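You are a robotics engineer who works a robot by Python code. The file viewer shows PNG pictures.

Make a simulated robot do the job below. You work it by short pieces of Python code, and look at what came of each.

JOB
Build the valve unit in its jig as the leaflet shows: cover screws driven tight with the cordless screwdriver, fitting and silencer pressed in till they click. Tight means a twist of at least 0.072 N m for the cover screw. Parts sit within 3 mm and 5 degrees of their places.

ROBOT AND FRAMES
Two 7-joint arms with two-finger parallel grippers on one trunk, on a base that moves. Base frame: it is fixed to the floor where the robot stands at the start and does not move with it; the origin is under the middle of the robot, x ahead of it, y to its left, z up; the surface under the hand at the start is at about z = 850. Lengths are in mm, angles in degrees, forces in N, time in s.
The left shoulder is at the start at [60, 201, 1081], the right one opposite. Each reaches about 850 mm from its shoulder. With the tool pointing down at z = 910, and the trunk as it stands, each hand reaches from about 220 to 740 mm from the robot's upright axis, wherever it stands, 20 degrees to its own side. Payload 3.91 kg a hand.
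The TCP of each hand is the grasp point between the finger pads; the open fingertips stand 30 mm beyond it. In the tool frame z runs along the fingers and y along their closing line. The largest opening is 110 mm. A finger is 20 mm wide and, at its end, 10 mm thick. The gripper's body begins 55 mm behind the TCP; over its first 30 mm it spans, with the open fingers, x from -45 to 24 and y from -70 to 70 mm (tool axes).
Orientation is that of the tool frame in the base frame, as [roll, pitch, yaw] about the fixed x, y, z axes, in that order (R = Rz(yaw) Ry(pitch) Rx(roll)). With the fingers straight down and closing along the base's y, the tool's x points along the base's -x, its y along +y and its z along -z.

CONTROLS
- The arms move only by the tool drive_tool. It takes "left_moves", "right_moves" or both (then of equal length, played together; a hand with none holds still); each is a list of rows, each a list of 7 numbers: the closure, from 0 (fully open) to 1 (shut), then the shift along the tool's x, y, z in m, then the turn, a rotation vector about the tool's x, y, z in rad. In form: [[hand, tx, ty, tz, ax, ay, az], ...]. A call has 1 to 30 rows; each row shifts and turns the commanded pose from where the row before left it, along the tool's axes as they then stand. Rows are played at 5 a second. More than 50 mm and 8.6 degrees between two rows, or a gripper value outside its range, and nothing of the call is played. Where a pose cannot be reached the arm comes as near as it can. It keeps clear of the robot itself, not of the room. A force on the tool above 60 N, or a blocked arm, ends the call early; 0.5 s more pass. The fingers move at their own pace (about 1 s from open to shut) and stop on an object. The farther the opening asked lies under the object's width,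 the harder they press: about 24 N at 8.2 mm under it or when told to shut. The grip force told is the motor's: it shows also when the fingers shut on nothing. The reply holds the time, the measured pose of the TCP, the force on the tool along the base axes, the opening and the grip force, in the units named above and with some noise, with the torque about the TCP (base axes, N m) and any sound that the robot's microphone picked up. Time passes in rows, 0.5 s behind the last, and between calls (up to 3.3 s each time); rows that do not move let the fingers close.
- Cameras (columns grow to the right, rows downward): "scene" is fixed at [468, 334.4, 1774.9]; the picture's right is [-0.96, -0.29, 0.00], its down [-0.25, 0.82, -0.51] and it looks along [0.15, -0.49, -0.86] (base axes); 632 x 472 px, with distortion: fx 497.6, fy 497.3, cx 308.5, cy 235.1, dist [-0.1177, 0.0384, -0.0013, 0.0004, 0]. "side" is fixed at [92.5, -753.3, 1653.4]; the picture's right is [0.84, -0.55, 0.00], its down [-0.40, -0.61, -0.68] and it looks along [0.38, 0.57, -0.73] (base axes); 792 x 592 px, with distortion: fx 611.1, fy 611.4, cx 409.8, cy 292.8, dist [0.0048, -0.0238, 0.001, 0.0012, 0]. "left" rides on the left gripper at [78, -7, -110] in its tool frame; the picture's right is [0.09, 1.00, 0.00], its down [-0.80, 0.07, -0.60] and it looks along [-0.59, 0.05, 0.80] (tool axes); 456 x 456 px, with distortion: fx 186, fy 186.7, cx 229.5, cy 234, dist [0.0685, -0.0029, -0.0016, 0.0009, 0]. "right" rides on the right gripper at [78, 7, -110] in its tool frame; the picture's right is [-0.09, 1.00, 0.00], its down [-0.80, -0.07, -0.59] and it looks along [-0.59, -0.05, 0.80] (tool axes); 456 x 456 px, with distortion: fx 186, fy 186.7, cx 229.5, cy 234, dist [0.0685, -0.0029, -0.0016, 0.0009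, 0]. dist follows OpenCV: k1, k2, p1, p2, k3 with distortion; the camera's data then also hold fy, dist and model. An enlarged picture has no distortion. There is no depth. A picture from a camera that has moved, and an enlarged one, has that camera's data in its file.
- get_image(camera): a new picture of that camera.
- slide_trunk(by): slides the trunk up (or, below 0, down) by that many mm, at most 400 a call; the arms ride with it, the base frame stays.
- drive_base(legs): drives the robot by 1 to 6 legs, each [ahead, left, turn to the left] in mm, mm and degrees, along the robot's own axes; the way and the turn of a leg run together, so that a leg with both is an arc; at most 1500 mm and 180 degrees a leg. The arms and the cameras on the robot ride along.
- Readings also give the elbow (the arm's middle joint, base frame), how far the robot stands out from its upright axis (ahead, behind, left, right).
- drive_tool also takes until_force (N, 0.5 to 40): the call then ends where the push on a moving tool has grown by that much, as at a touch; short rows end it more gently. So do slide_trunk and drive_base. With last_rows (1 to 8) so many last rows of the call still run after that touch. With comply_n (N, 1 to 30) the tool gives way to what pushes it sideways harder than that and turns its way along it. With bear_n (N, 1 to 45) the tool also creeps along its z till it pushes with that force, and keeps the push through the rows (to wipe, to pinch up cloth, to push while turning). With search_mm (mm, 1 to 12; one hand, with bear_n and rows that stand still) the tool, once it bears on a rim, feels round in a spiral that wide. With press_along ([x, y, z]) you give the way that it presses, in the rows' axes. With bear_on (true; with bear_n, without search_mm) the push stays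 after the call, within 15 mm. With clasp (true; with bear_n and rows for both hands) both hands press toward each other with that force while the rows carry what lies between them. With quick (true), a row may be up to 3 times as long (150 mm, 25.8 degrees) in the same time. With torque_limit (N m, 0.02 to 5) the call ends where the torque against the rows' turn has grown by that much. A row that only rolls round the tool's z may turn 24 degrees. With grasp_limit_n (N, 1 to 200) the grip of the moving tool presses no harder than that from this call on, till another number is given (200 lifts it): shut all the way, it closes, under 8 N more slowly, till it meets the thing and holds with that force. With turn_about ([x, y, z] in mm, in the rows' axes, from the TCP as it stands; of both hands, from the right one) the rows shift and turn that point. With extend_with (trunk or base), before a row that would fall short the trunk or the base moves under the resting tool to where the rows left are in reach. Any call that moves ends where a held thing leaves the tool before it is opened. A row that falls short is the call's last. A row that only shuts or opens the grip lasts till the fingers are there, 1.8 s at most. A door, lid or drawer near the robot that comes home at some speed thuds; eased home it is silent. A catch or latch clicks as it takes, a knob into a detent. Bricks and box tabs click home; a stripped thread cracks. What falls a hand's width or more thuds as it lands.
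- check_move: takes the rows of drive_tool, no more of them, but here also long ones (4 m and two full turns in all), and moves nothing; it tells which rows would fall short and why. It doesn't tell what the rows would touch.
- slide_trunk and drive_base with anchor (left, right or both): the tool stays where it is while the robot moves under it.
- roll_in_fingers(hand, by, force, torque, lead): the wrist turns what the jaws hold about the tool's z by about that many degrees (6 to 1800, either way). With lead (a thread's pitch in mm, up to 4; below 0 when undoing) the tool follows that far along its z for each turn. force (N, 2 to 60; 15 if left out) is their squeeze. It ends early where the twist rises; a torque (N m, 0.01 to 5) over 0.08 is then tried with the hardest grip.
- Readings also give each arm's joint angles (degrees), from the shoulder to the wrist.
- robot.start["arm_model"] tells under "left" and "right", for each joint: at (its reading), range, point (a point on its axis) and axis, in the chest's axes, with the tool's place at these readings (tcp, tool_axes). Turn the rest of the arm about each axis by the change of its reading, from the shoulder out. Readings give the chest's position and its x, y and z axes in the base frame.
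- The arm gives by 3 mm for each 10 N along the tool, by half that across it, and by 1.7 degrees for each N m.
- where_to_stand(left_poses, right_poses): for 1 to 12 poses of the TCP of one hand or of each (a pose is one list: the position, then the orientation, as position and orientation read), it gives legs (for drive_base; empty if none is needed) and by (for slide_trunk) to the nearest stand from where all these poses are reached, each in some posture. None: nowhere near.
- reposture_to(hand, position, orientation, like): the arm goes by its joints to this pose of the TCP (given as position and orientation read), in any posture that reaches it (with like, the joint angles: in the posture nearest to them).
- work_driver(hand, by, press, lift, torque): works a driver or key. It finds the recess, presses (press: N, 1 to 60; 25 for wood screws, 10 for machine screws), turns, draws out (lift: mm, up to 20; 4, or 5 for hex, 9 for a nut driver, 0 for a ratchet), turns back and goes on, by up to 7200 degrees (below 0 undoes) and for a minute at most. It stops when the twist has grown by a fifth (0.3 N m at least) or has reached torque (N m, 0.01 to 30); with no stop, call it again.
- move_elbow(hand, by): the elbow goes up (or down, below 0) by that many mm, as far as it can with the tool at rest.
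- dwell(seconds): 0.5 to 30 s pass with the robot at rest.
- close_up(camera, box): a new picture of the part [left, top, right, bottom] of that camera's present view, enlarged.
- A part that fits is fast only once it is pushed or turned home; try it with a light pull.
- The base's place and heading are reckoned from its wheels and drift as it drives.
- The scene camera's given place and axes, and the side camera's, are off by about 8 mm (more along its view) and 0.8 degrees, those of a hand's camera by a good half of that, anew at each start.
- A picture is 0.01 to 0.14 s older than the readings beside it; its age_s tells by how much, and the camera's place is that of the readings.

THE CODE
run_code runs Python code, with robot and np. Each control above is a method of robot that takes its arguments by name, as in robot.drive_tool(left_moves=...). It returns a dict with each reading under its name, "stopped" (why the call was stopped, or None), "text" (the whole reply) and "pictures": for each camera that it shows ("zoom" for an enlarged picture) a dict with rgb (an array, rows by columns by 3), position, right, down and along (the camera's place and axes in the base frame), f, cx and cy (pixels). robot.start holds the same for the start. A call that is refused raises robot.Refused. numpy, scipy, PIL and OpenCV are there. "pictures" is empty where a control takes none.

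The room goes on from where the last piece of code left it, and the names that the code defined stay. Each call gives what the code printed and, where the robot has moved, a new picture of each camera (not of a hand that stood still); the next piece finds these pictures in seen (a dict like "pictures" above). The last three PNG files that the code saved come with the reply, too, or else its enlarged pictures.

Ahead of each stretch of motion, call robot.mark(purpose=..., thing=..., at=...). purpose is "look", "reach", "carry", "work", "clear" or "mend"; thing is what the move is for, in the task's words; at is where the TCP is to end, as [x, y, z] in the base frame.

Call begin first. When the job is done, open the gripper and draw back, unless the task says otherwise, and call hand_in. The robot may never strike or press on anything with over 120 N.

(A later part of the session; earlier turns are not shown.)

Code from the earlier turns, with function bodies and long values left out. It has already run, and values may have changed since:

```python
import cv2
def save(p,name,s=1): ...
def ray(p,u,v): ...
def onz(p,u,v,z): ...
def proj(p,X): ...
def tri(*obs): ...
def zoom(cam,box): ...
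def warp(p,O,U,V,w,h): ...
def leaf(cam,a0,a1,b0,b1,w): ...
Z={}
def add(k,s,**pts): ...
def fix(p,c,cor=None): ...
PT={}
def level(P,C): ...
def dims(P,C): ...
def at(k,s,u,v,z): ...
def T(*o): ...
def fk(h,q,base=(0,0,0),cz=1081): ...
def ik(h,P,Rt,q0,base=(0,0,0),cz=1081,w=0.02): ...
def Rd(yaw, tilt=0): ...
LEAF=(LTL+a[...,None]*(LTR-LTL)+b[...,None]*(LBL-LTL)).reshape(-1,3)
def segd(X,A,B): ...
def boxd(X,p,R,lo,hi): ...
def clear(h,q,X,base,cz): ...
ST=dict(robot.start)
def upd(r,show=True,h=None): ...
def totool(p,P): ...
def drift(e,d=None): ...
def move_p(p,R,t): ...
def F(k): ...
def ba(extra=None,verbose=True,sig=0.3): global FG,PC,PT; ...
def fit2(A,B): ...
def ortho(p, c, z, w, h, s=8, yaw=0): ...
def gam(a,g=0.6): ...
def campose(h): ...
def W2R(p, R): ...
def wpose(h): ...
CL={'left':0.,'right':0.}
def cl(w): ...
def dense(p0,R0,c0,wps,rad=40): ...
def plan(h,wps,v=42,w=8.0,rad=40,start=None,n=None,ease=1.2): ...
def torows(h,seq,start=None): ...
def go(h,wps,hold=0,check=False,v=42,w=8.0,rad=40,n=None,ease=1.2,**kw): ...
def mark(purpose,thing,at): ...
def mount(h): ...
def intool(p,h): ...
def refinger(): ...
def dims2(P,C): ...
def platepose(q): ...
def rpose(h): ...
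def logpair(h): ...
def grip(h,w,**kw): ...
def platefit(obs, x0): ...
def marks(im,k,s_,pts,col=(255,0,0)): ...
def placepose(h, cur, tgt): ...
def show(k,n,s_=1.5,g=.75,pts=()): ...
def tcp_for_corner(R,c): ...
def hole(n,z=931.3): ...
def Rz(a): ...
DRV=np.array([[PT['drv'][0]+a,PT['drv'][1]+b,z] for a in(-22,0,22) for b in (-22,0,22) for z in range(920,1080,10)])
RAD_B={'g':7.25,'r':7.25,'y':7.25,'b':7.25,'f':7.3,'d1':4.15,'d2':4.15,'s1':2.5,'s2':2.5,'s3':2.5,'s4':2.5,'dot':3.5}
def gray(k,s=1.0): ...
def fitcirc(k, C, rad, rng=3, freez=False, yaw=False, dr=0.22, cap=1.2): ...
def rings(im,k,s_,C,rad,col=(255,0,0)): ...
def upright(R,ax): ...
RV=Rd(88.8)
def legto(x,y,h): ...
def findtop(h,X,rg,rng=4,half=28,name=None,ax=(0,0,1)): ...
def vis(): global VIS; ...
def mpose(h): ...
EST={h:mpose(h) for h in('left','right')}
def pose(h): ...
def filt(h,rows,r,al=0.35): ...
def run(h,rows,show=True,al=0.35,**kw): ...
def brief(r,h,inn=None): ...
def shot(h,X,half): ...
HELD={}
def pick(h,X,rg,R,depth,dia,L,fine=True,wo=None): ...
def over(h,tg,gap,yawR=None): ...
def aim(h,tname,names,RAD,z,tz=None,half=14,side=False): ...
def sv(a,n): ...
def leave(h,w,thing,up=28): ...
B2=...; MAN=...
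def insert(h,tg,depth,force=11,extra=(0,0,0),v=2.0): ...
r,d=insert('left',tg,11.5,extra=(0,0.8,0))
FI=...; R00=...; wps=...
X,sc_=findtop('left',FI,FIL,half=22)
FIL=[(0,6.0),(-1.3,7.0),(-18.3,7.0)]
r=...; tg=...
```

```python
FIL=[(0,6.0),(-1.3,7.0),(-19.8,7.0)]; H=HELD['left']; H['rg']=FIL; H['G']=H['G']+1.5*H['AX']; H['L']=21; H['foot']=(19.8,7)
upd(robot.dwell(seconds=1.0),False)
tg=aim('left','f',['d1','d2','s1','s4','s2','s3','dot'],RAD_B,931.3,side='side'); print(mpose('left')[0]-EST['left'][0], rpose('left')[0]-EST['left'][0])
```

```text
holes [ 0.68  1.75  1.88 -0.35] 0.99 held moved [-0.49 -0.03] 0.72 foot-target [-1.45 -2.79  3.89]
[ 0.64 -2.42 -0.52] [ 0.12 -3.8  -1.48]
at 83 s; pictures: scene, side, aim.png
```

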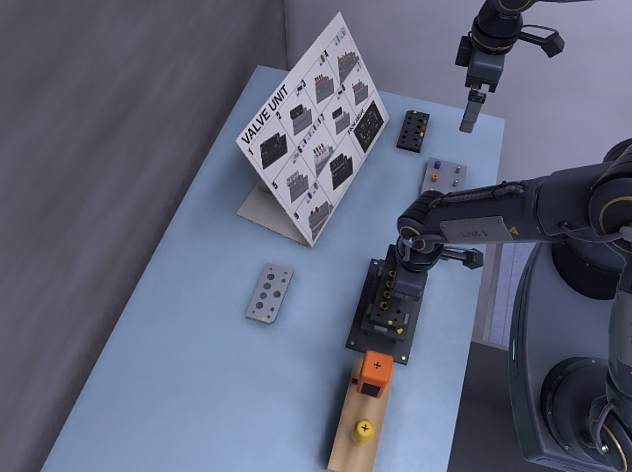

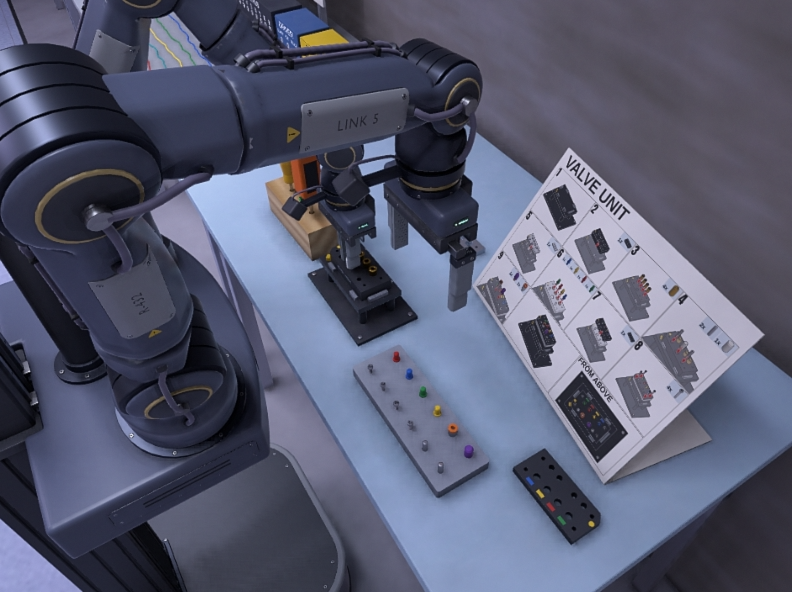

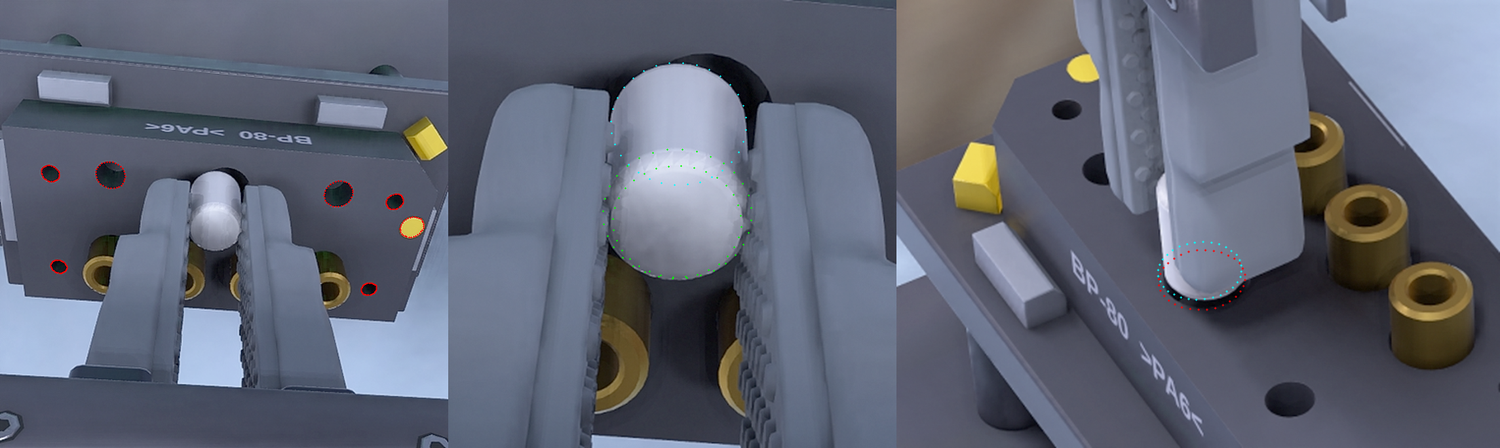

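```python
def near(h,tg,gap=1.6,extra=(0,0,0)):
    P,R=over(h,np.array(tg)+extra,gap); return go(h,[(P,R)],v=2,al=0.0)
r=near('left',tg,extra=(-0.5,-0.3,0))
tg=aim('left','f',['d1','d2','s1','s4','s2','s3','dot'],RAD_B,931.3,side='side')
r,d=insert('left',tg,10,extra=(-0.5,0.1,0))
```

```text
[84.2] left W[420.18 -63.27 976.49] inn[-1.5  -1.42 -0.42] F[0.2, -0.2, -0.5] w12.7 g22.3 q[-52  48 -29 108   6  38  25] stop:None 
holes [ 1.61  0.29  1.33 -0.37] 0.99 held moved [ 0.06 -0.05] 0.72 foot-target [-1.37  1.1   2.15]
[86.2] left W[421.05 -64.27 962.34] inn[-0.53 -0.99  0.54] F[0.8, 2.1, 4.9] w12.7 g22.2 q[-51  50 -28 108   6  36  25] stop:None 
foot - rim [ -0.5    0.1  -10.53]
at 86 s; pictures: scene, left, side, aim.png
```

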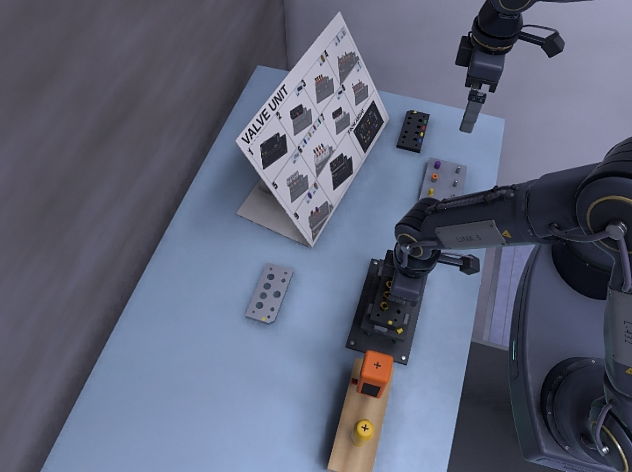

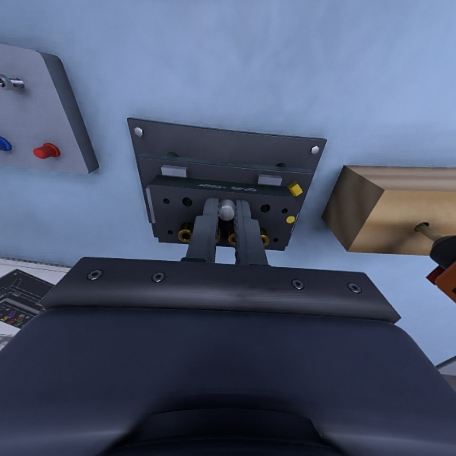

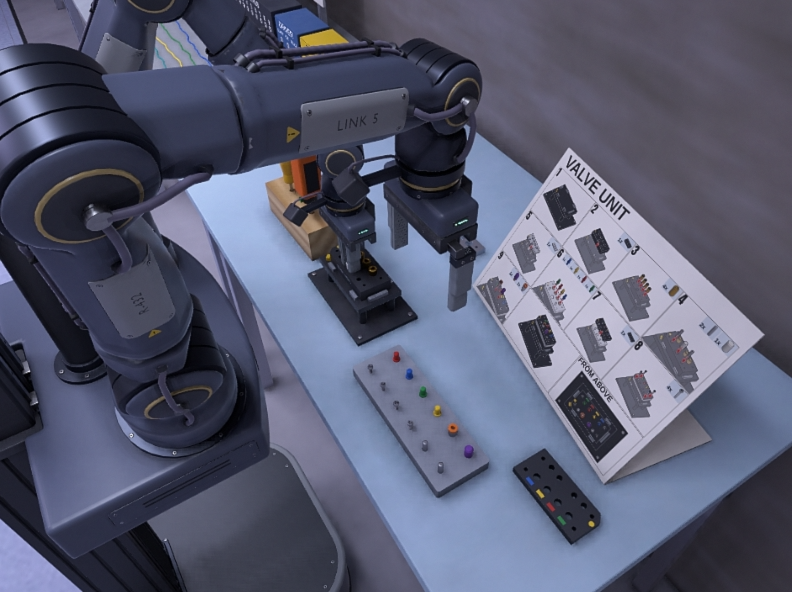

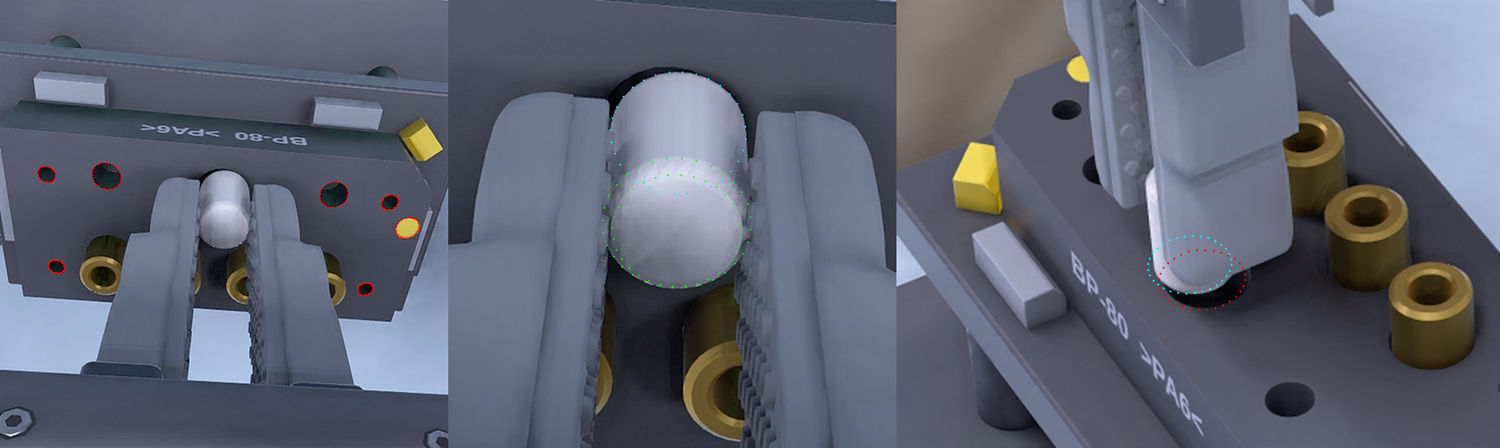

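```python
def go2(wl,wr,check=False,al=0.35,ease=1.8,**kw):
    a=plan('left',wl,ease=ease); b=plan('right',wr,ease=ease); n=max(len(a),len(b))
    a=plan('left',wl,ease=ease,n=n); b=plan('right',wr,ease=ease,n=n); ra,rb=torows('left',a),torows('right',b)
    if check: print(n,'rows',robot.check_move(left_moves=ra,right_moves=rb)['text']); return a,b
    r=upd(robot.drive_tool(left_moves=ra,right_moves=rb,**kw),False)
    for h,w in(('left',ra),('right',rb)):
        CL[h]=w[-1][0]; inn=filt(h,w,r,al); logpair(h); brief(r,h,inn)
    return r
leave('left',24,'filter'); p0,R0=wpose('left')
D1=PT['dw1'].copy(); D2=PT['dw2'].copy(); print(D1,D2,'tray top',T(('s_tray',1.5,607,598),('c_tray',1.5,579,216)))
wl=[(p0+[0,0,40],R0,None,22),([585,-25,1008],Rd(50),cl(50),60),([650,140,1000],RV,cl(80))]
wr=[(D1+[5,10,130],R00,cl(40),50),(D1+[0,0,55],R00,cl(26))]
mark('reach','first dowel',D1+[0,0,16])
r=go2(wl,wr)
DOW=[(0,2.6),(-1.6,3.9)]
X,sc_=findtop('right',D1,DOW,half=20); print(X-D1,sc_); vis()
```

```text
[87.4] left W[421.05 -64.41 962.65] inn[ 0.   -0.39  0.88] F[0.12, -0.04, 0.44] w23.8 g0.0 q[-51  50 -28 108   6  36  25] stop:None 
[ 353.26 -392.32  888.7 ] [ 352.42 -432.52  888.97] tray top (array([ 352.7 , -393.36,  871.86]), [0.19, 0.19])
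[92.0] left W[649.49 139.62 999.65] inn[-1.45 -1.08 -1.  ] F[0.6, -0.8, -0.5] w79.9 g0.1 q[-23  63 -49  62  25  66  75] stop:None 
[92.0] right W[ 352.95 -391.77  943.05] inn[-0.88  1.56 -1.85] F[-0.4, -0.1, 1.1] w26.0 g0.0 q[ 17  22  -6 128 -38  27  11] stop:None 
[ 1.32 -2.75  0.  ] 0.5964193380943711
at 92 s; pictures: scene, right, left, side, v.png
```

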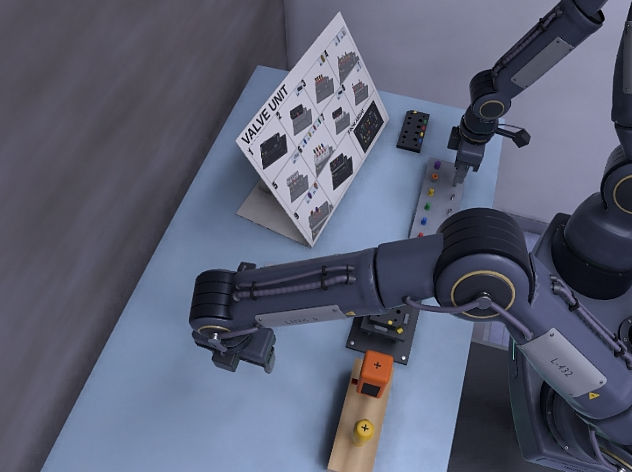

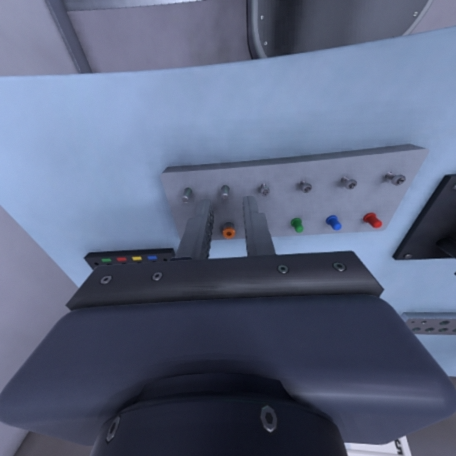

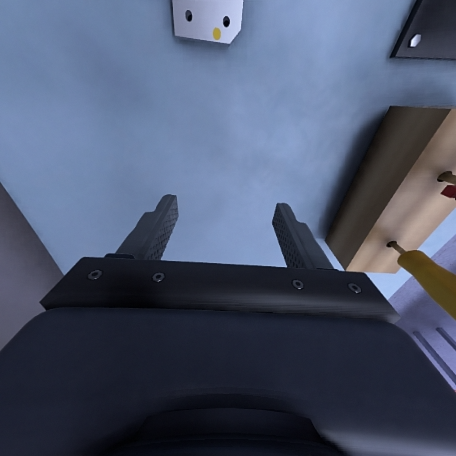

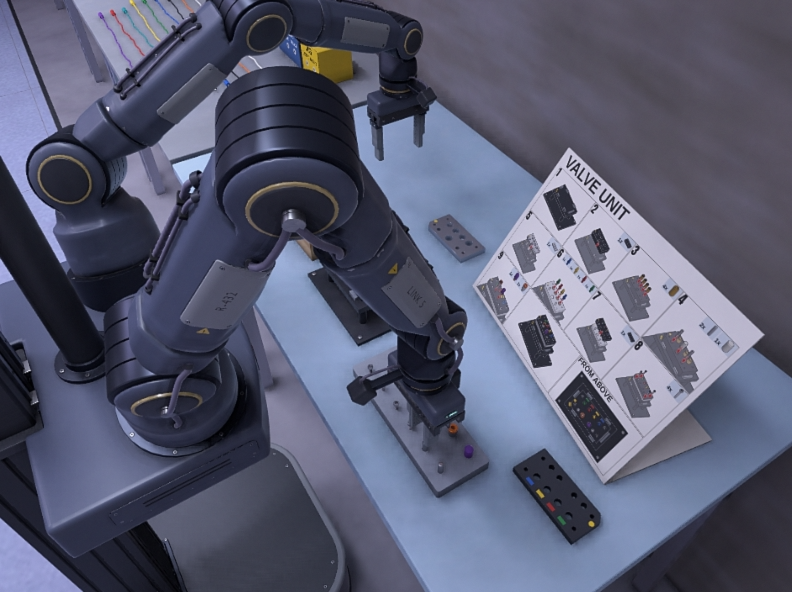

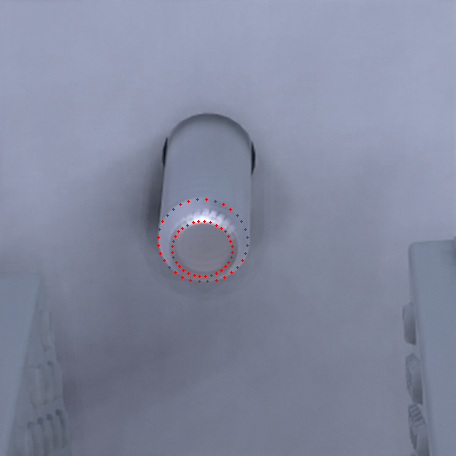

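```python
k=shot('right',[PT[n] for n in('dw2','s1','red','purple')],14); im=gam(cv2.resize(Z[k]['rgb'],None,fx=3.2,fy=3.2,interpolation=cv2.INTER_CUBIC),.8)
names=['dw2','dw1','s4','s3','s2','s1','orange','green','blue','red']
marks(im,k,3.2,[PT[n] for n in names]); uv=(proj(F(k),[PT[n] for n in names])+.5)*3.2-.5
y0=int(max(0,uv[:,1].min()-170)); sv(im[y0:int(uv[:,1].max()+90)],'a.png'); KT=k
print(y0,{n:(u-[0,y0]).round().tolist() for n,u in zip(names,uv)})
k2=shot('side',[PT[n] for n in('dw2','orange','purple')],12); show(k2,'b.png',1.2,.8)
print({n:PT[n].round(1).tolist() for n in names+['yellow','purple']})
```

```text
405 {'dw2': [94.0, 270.0], 'dw1': [345.0, 251.0], 's4': [593.0, 227.0], 's3': [850.0, 209.0], 's2': [1113.0, 190.0], 's1': [1382.0, 171.0], 'orange': [364.0, 483.0], 'green': [807.0, 460.0], 'blue': [1034.0, 446.0], 'red': [1265.0, 432.0]}
{'dw2': [352.4, -432.5, 889.0], 'dw1': [353.3, -392.3, 888.7], 's4': [354.4, -352.9, 885.6], 's3': [355.2, -312.9, 885.7], 's2': [356.1, -272.9, 885.6], 's1': [356.9, -233.0, 885.7], 'orange': [401.2, -393.9, 885.7], 'green': [403.2, -313.6, 886.6], 'blue': [403.9, -273.6, 886.6], 'red': [404.8, -233.9, 886.6], 'yellow': [402.3, -353.7, 886.6], 'purple': [400.3, -433.4, 886.9]}
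at 92 s; pictures: a.png, b.png
```

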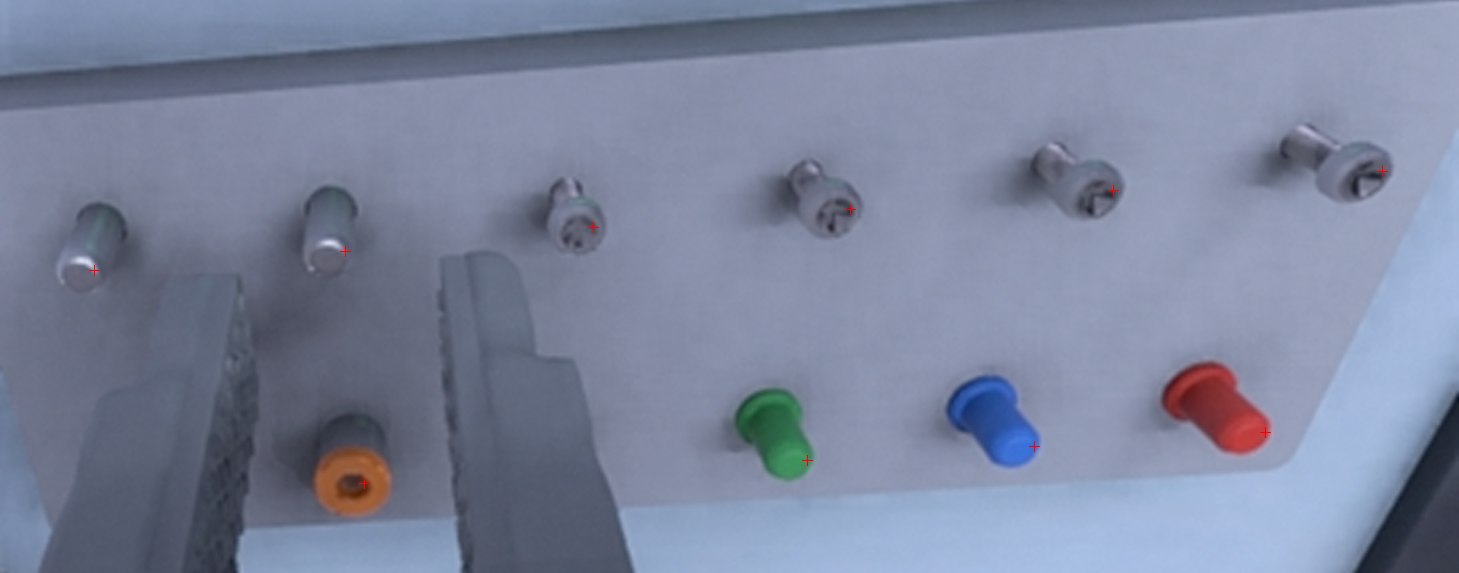

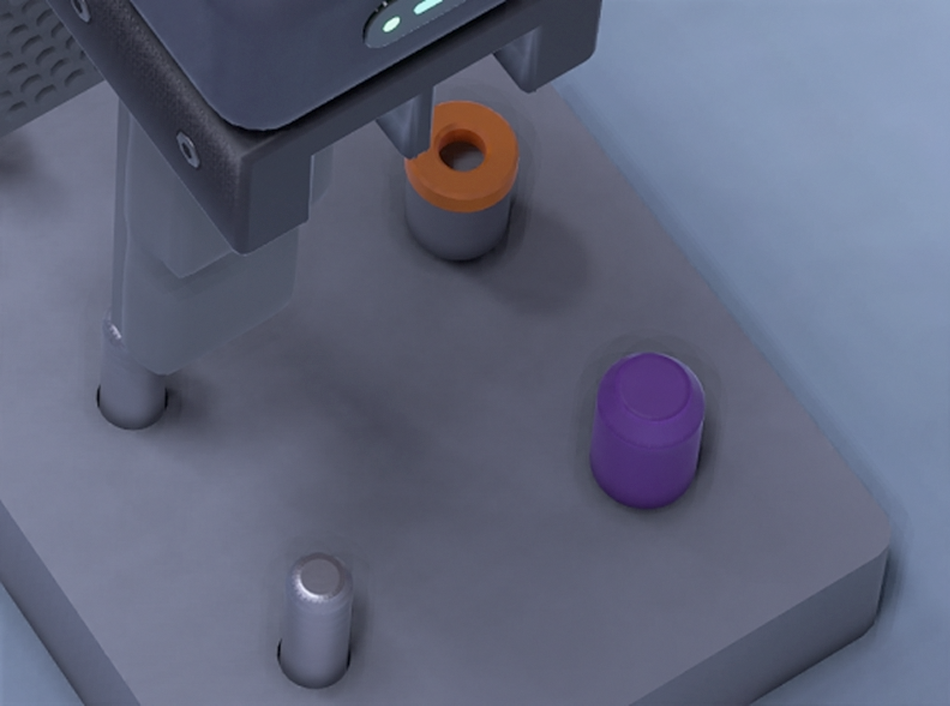

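```python
r=pick('right',X,DOW,R00,12,7.8,36,wo=24)
if r and not r['stopped'] and r['right_grip_width']>4:
    HELD['right']['foot']=(34.4,3.9)
    P,R=over('right',hole('d1'),10,R00); mark('carry','first dowel',P-[0,0,24]); p0,_=wpose('right')
    wps=[(p0+[0,0,62],R,None,28),([P[0]-12,-230,1018],R,None,60),([P[0],P[1],1018],R,None,16),(P,R)]
    seq=go('right',wps,check=True)
    q=np.array(ST['right_joint angles']); _,_,pl,_=fk('left',ST['left_joint angles'],B2,1146)
    LA=np.vstack([np.linspace(pl[1],pl[3],30),np.linspace(pl[3],pl[5],30)])
    for p,R_,c in seq: q,e=ik('right',p,R_,q,B2,1146)
    print({k:round(v-55) for k,v in clear('right',q,LA,B2,1146).items()},pl[3],fk('right',q,B2,1146)[2][3])
vis()
```

```text
[93.1] right W[ 354.57 -394.53  906.81] inn[-0.02  1.55  0.32] F[0.2, -0.2, 0.2] w23.4 g0.1 q[ 15  30 -11 127 -42  20  15] stop:None 
before closing, top in tool [-0.82 -0.44 18.11] 0.69
[93.7] right W[ 354.39 -394.15  907.05] inn[-0.52  1.07  0.7 ] F[-0.22, 0.01, -0.1] w6.5 g23.9 q[ 15  30 -11 127 -42  20  15] stop:None 
held top in tool [-0.92 -0.03 18.36] 0.66
12 rows every row is in reach
{'up': 205, 'fore': 54, 'wr': 45, 'neck': 57, 'body': 118, 'cam': 103} [ 368.51   71.95 1330.81] [ 298.15 -230.63 1408.52]
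at 94 s; pictures: scene, right, side, v.png
```

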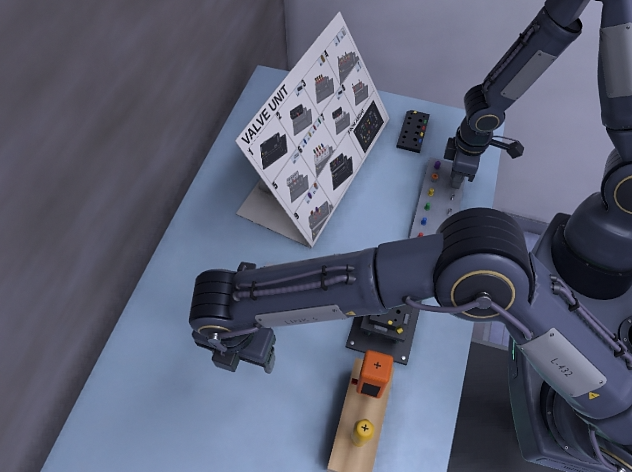

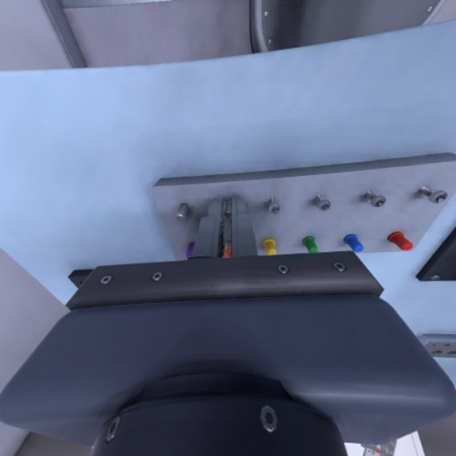

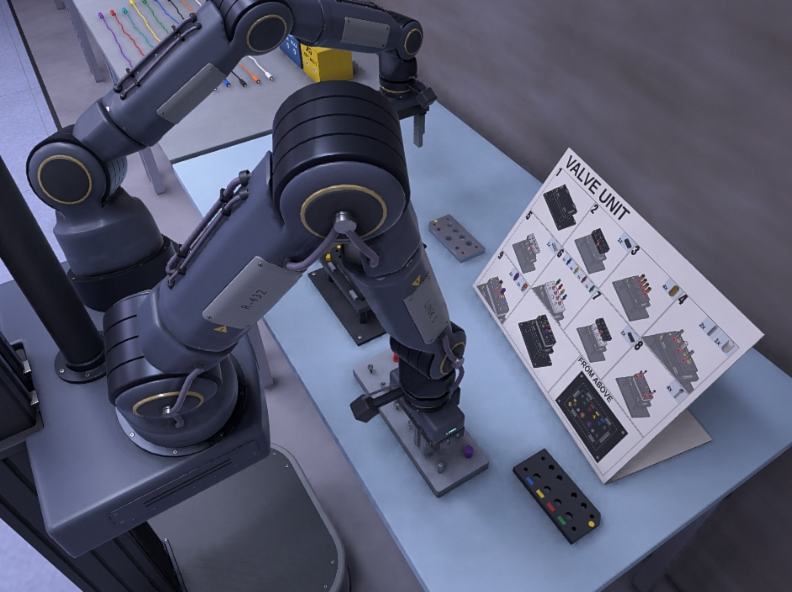

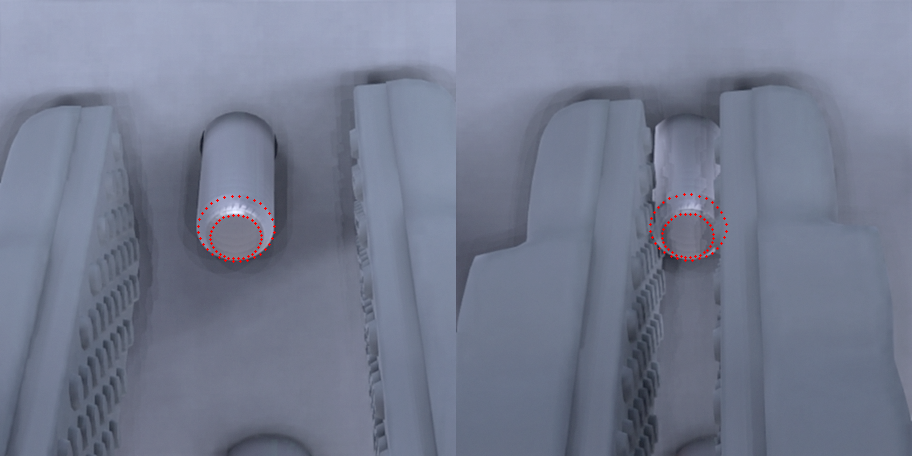

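```python
r=go('right',wps,ease=2.2,hold=1,al=0.2)
tg=aim('right','d1',['d2','s1','s4','s3','dot'],RAD_B,931.3,side='side'); print(mpose('right')[0]-EST['right'][0])
```

```text
[97.3] right W[417.11 -31.72 996.07] inn[ 0.9  -1.93  2.06] F[0.2, -0.3, -0.2] w6.5 g24.3 q[-32  46   8 102 -29  49  61] stop:None 
holes [ 2.53  1.05 -0.91 -0.88] 0.99 held moved [0.21 0.27] 0.74 foot-target [-2.73 -1.28 11.32]
[ 0.58 -1.57  1.5 ]
at 97 s; pictures: scene, right, side, aim.png
```

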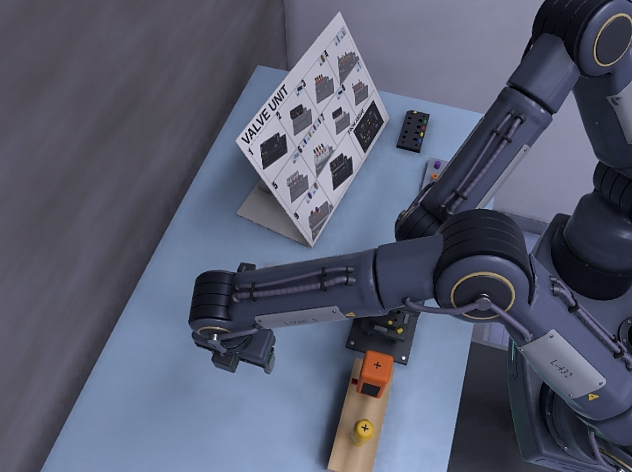

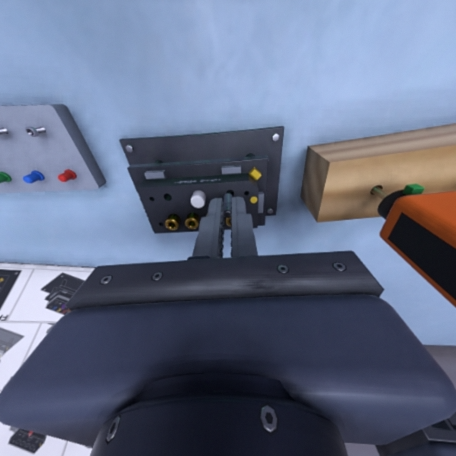

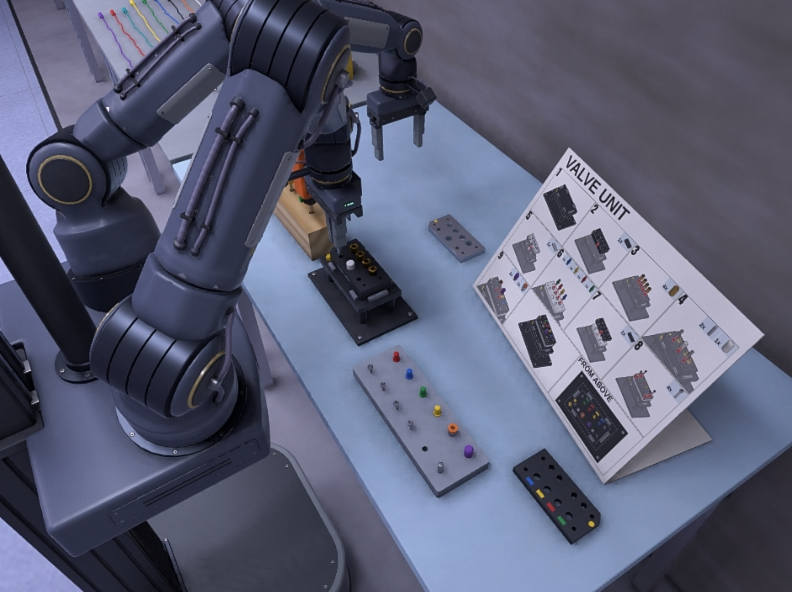

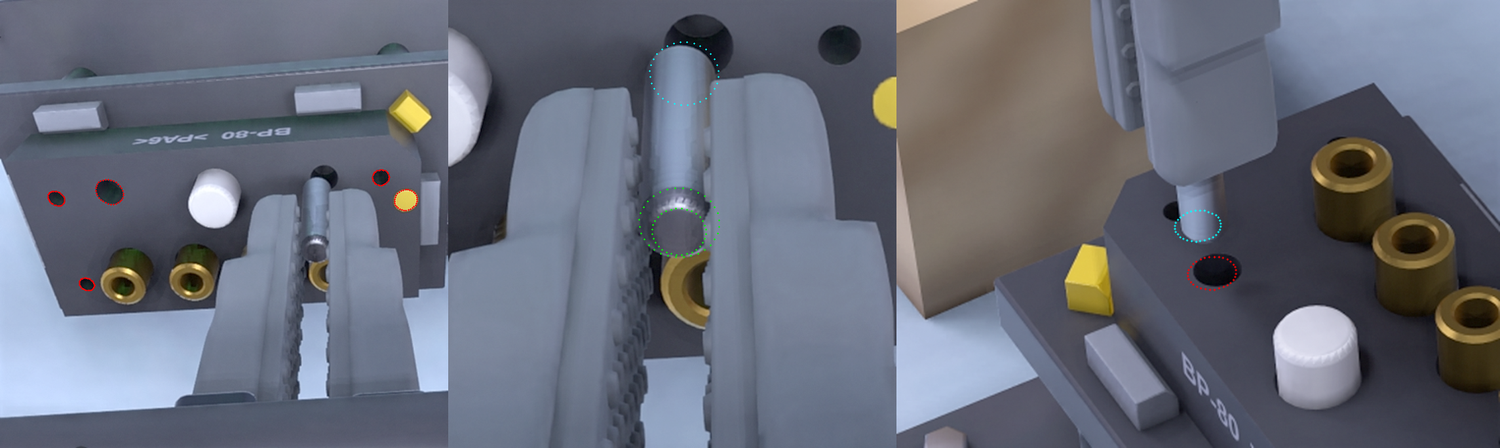

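```python
r=near('right',tg,2.0,extra=(-0.3,0.2,0))
tg=aim('right','d1',['d2','s1','s4','s3','dot'],RAD_B,931.3,side='side')
r,d=insert('right',tg,15,extra=(-0.3,0.2,0))
```

```text
[99.0] right W[419.55 -30.23 986.75] inn[-0.05 -0.86 -0.76] F[-0.1, -0.1, -0.1] w6.5 g24.4 q[-31  48   8 102 -30  48  61] stop:None 
holes [ 2.23  0.55 -0.36 -0.88] 0.99 held moved [0.11 0.05] 0.71 foot-target [0.11 0.74 1.45]
[102.1] right W[419.13 -30.77 973.34] inn[-0.48 -1.48  0.  ] F[-0.3, 0.3, -0.6] w6.5 g23.7 q[-32  49   7 102 -30  46  61] stop:stopped in row 11 (right hand): the force on the tool changed by as much as was asked; the commanded pose now lies on the row's line, as far along as the tool got 
foot - rim [ -0.3    0.2  -11.96]
at 102 s; pictures: scene, right, side, aim.png
```

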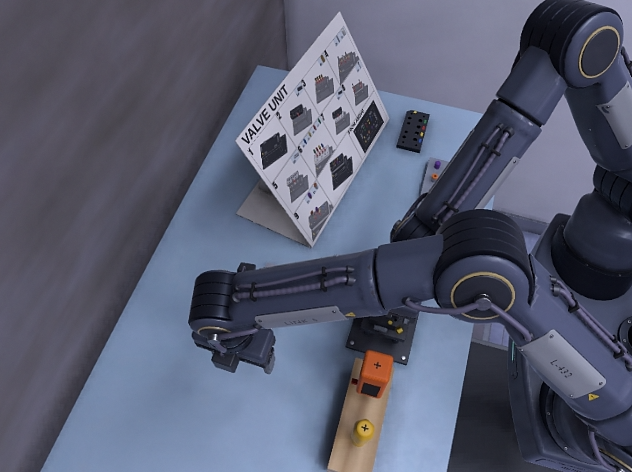

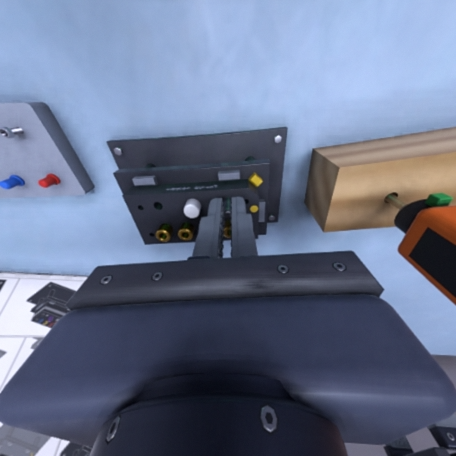

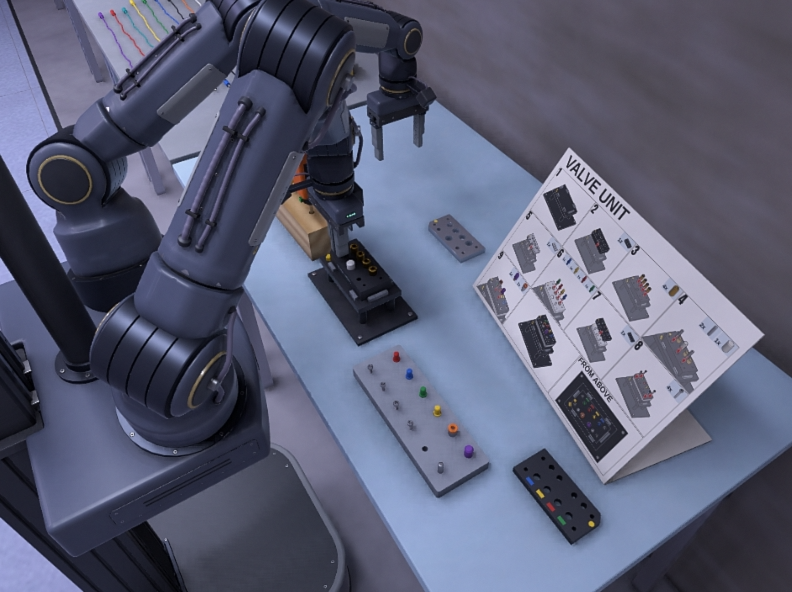

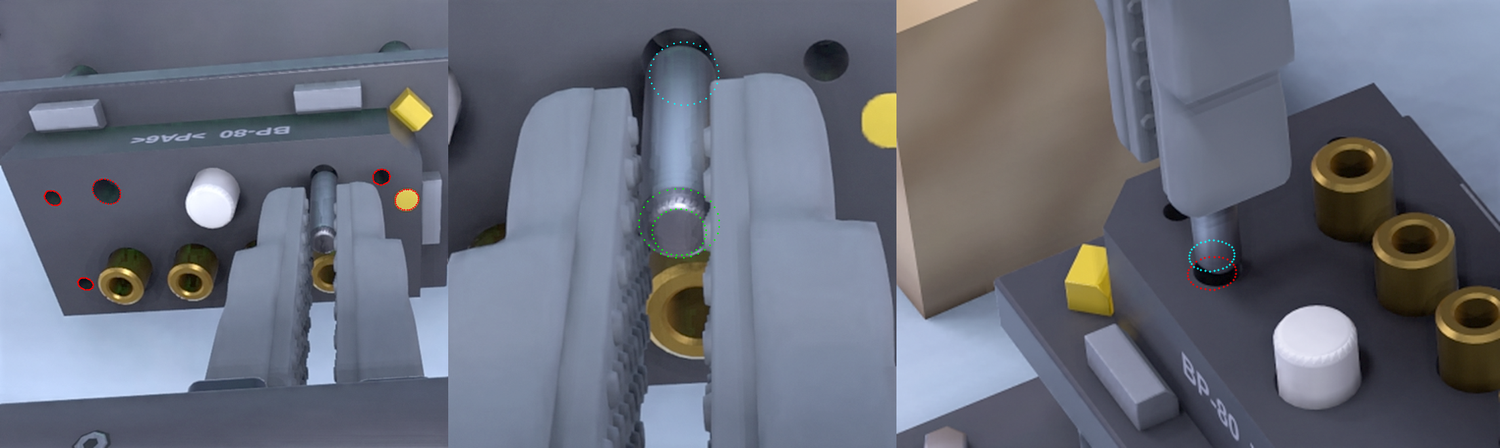

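```python
a=at('l4',2,549,543,935.5); o,dd=ray(F('l4'),(540+.5)/2-.5,(521+.5)/2-.5); print('dowel hole depth about',935.5-(o+dd*(a[1]-o[1])/dd[1])[2])
leave('right',18,'first dowel'); p0,R0=wpose('right'); mark('reach','second dowel',D2+[0,0,18])
OFFT=np.array([1.3,-2.2,0])
r=go('right',[(p0+[0,0,42],R0,None,20),([385,-260,1010],R00,cl(26),70),(D2+OFFT+[2,12,85],R00,None,30),(D2+OFFT+[0,0,55],R00)],ease=1.8)
X,sc_=findtop('right',D2+OFFT,DOW,half=20); print(X-D2,sc_)
r=pick('right',X,DOW,R00,12,7.8,36,wo=24)
if r and not r['stopped'] and r['right_grip_width']>4:
    HELD['right']['foot']=(34.4,3.9)
    P,R=over('right',hole('d2')+[2.2,0.6,0],7,R00); mark('carry','second dowel',P-[0,0,19]); p0,_=wpose('right')
    r=go('right',[(p0+[0,0,62],R,None,28),([P[0]-12,-260,1015],R,None,60),([P[0],P[1],1015],R,None,16),(P,R)],ease=2.2,hold=1,al=0.2)
    tg=aim('right','d2',['s1','s4','s3','s2','dot'],RAD_B,931.3,side='side')
vis()
```

```text
dowel hole depth about 10.648658986369014
[102.8] right W[418.96 -31.06 973.18] inn[-0.48 -0.83 -0.47] F[-0.17, 0.08, 0.1] w17.4 g0.1 q[-32  49   6 102 -31  45  62] stop:None 
[106.5] right W[ 352.68 -434.6   944.41] inn[-2.97  0.35  1.26] F[0.3, -0.1, 0.6] w25.7 g0.1 q[ 22  22  -8 124 -31  28  -3] stop:None 
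[ 1.48 -0.81  0.  ] 0.5884390254602587
[107.9] right W[ 353.25 -433.65  906.84] inn[-1.87 -0.9  -0.35] F[-0.2, 0.3, -0.8] w23.7 g0.1 q[ 21  29 -12 123 -34  21   1] stop:None 
before closing, top in tool [-0.13 -0.4  17.88] 0.7
[108.5] right W[ 352.76 -433.9   906.87] inn[-1.37 -0.73  0.08] F[0.32, -0.16, 0.27] w6.9 g24.0 q[ 21  29 -12 123 -34  21   1] stop:None 
held top in tool [-0.25  0.2  17.9 ] 0.68
[112.2] right W[418.91 -97.03 992.33] inn[-0.23 -0.18  0.63] F[0.7, -0.7, -0.2] w6.9 g24.2 q[-26  40   5 109 -30  45  54] stop:None 
holes [ 1.58  0.1  -1.02 -0.55] 0.81 held moved [-0.25  0.28] 0.79 foot-target [0.73 0.6  8.14]
at 112 s; pictures: scene, right, side, aim.png, v.png
```

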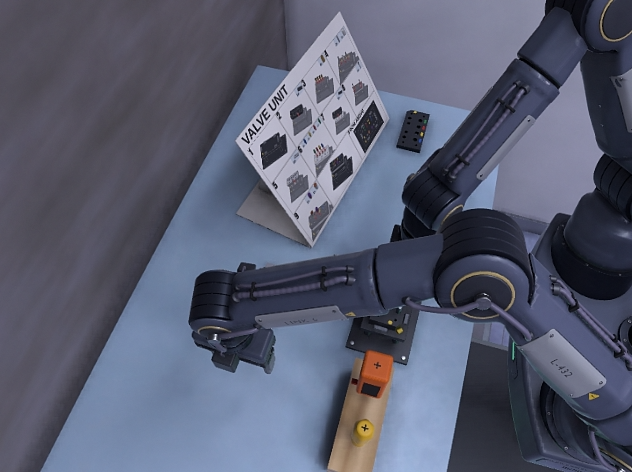

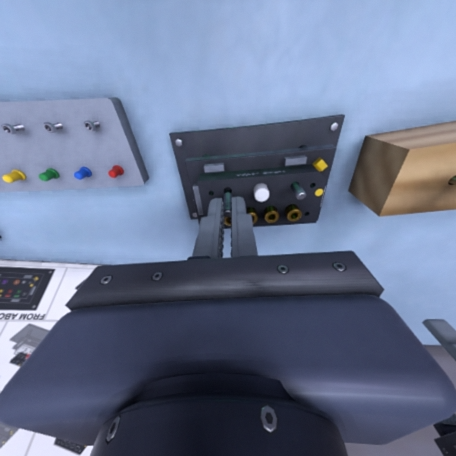

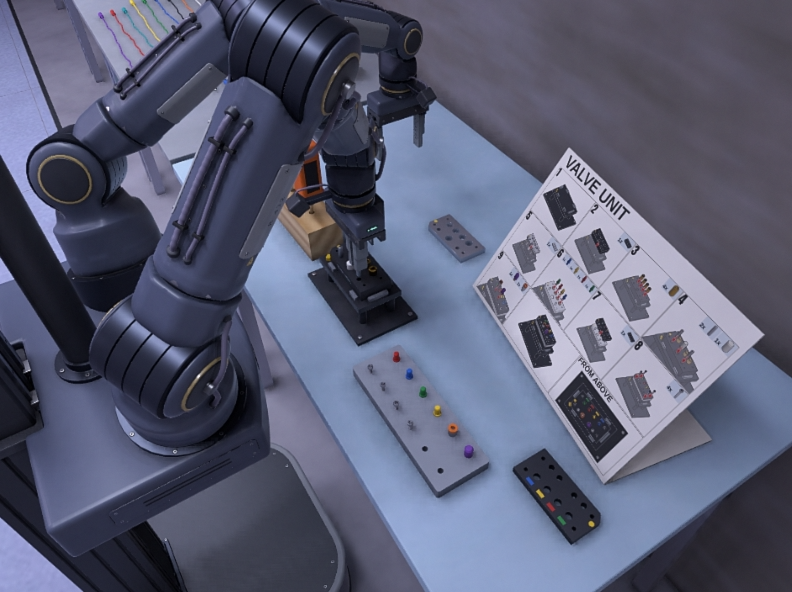

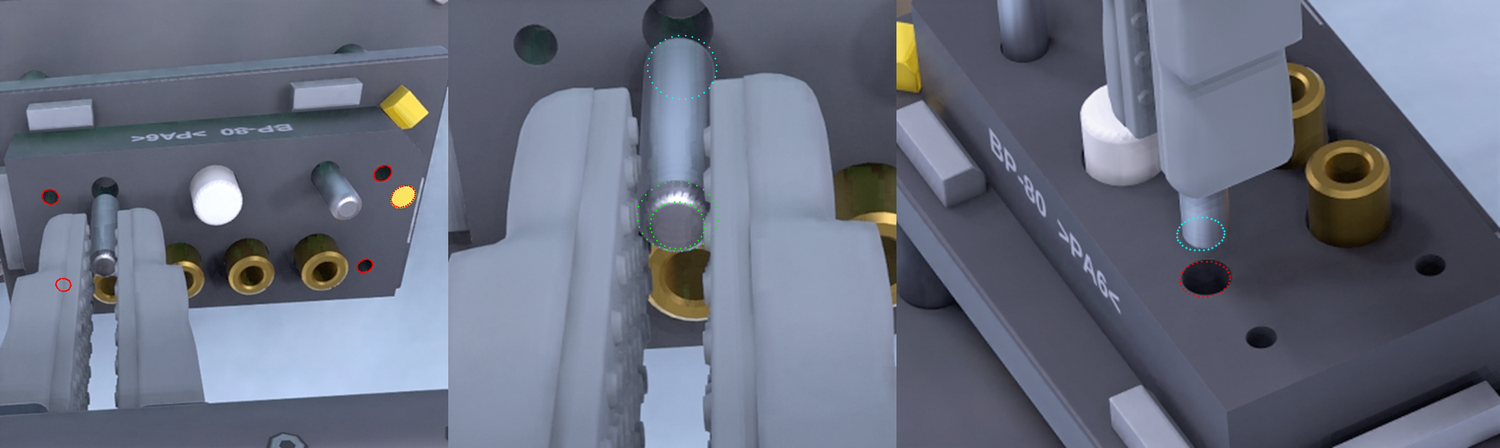

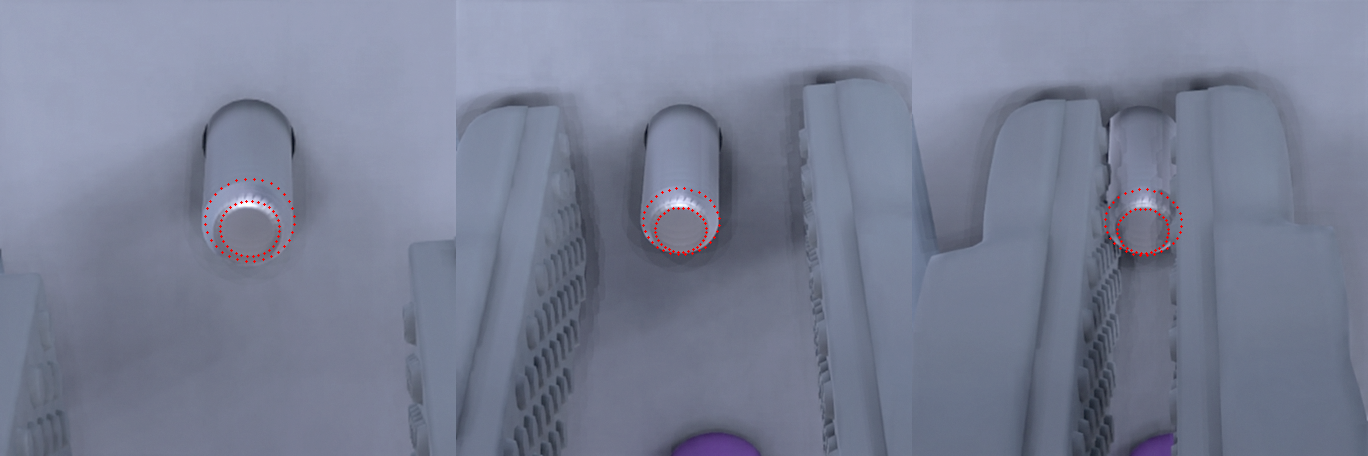

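```python
r,d=insert('right',tg,12,extra=(-0.2,0.2,0))
if d>9.5:
    leave('right',18,'second dowel'); p0,R0=wpose('right')
    MC,MY,MZ,_=platepose('m'); RM=Rd(MY+90); print(MC,MY,MZ)
    wr=[(p0+[0,0,42],R0,None,20),([410,-220,1015],Rd(45),cl(26),60),(PT['green']+[1,0,95],Rd(86),None,25),(PT['green']+[1,-1,55],RV)]
    wl=[([660,100,995],RM,None,30),([MC[0],MC[1]+5,975],RM,cl(80),30),([MC[0],MC[1],935],RM,cl(80))]
    mark('reach','middle plate',[*MC,MZ+20])
    a,b=go2(wl,wr,check=True)
    ql=np.array(ST['left_joint angles']);qr=np.array(ST['right_joint angles']);o=[]
    for (p,R,_),(p2,R2,_) in zip(a,b):
        ql,_=ik('left',p,R,ql,B2,1146); qr,_=ik('right',p2,R2,qr,B2,1146); pl=fk('left',ql,B2,1146)[2]
        LA=np.vstack([np.linspace(pl[1],pl[3],30),np.linspace(pl[3],pl[5],30)])
        o.append((int(min(clear('right',qr,LA,B2,1146).values())-55),int(min(clear('left',ql,np.vstack([LEAF,DRV]),B2,1146).values()))))
    print(o,ql.round(),qr.round())
```

```text
[114.4] right W[417.96 -97.42 984.83] inn[ 1.54 -0.21  0.  ] F[0.1, 0.7, 0.4] w6.9 g23.9 q[-26  42   4 109 -30  44  54] stop:stopped in row 9 (right hand): the force on the tool changed by as much as was asked; the commanded pose now lies on the row's line, as far along as the tool got 
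foot - rim [-0.2   0.2   0.76]
at 114 s; pictures: scene, right, side
```

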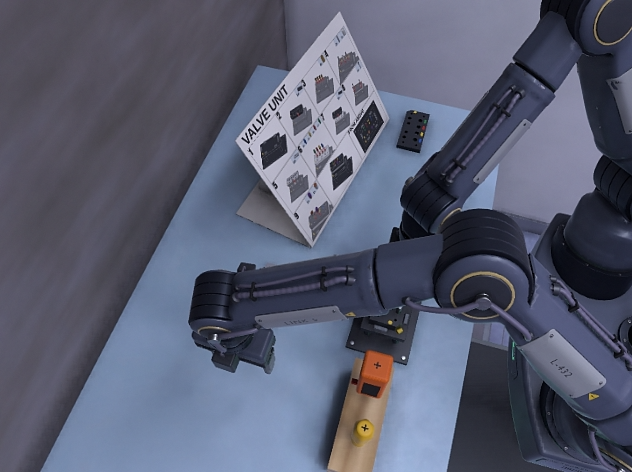

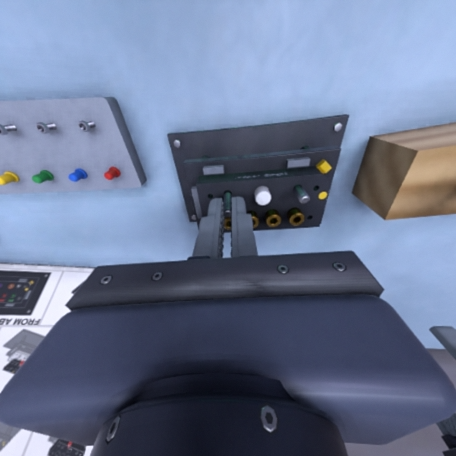

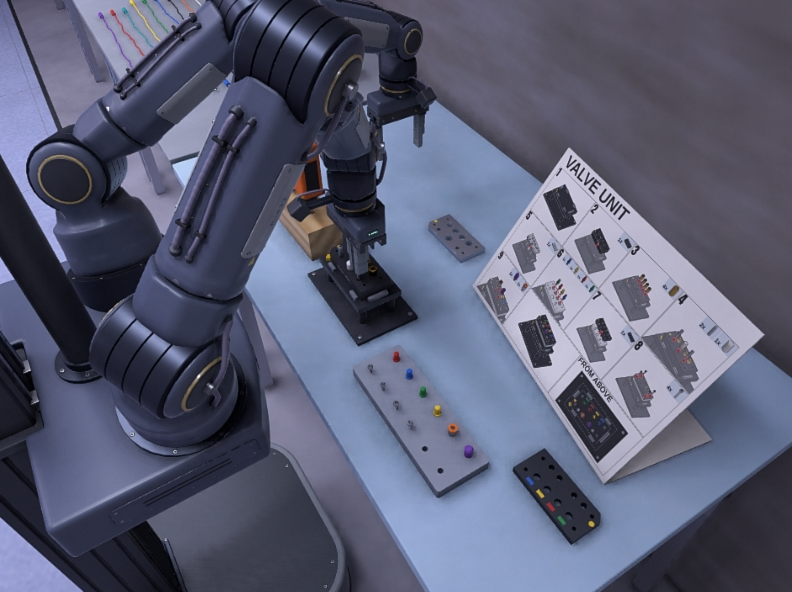

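```python
tg=aim('right','d2',['s1','s4','s2','dot'],RAD_B,931.3,side='side')
```

```text
holes [-0.08 -0.16  0.26 -0.55] 0.99 held moved [ 0.28 -0.31] 0.75 foot-target [ 1.89  0.19 -0.63]
at 114 s; pictures: aim.png
```

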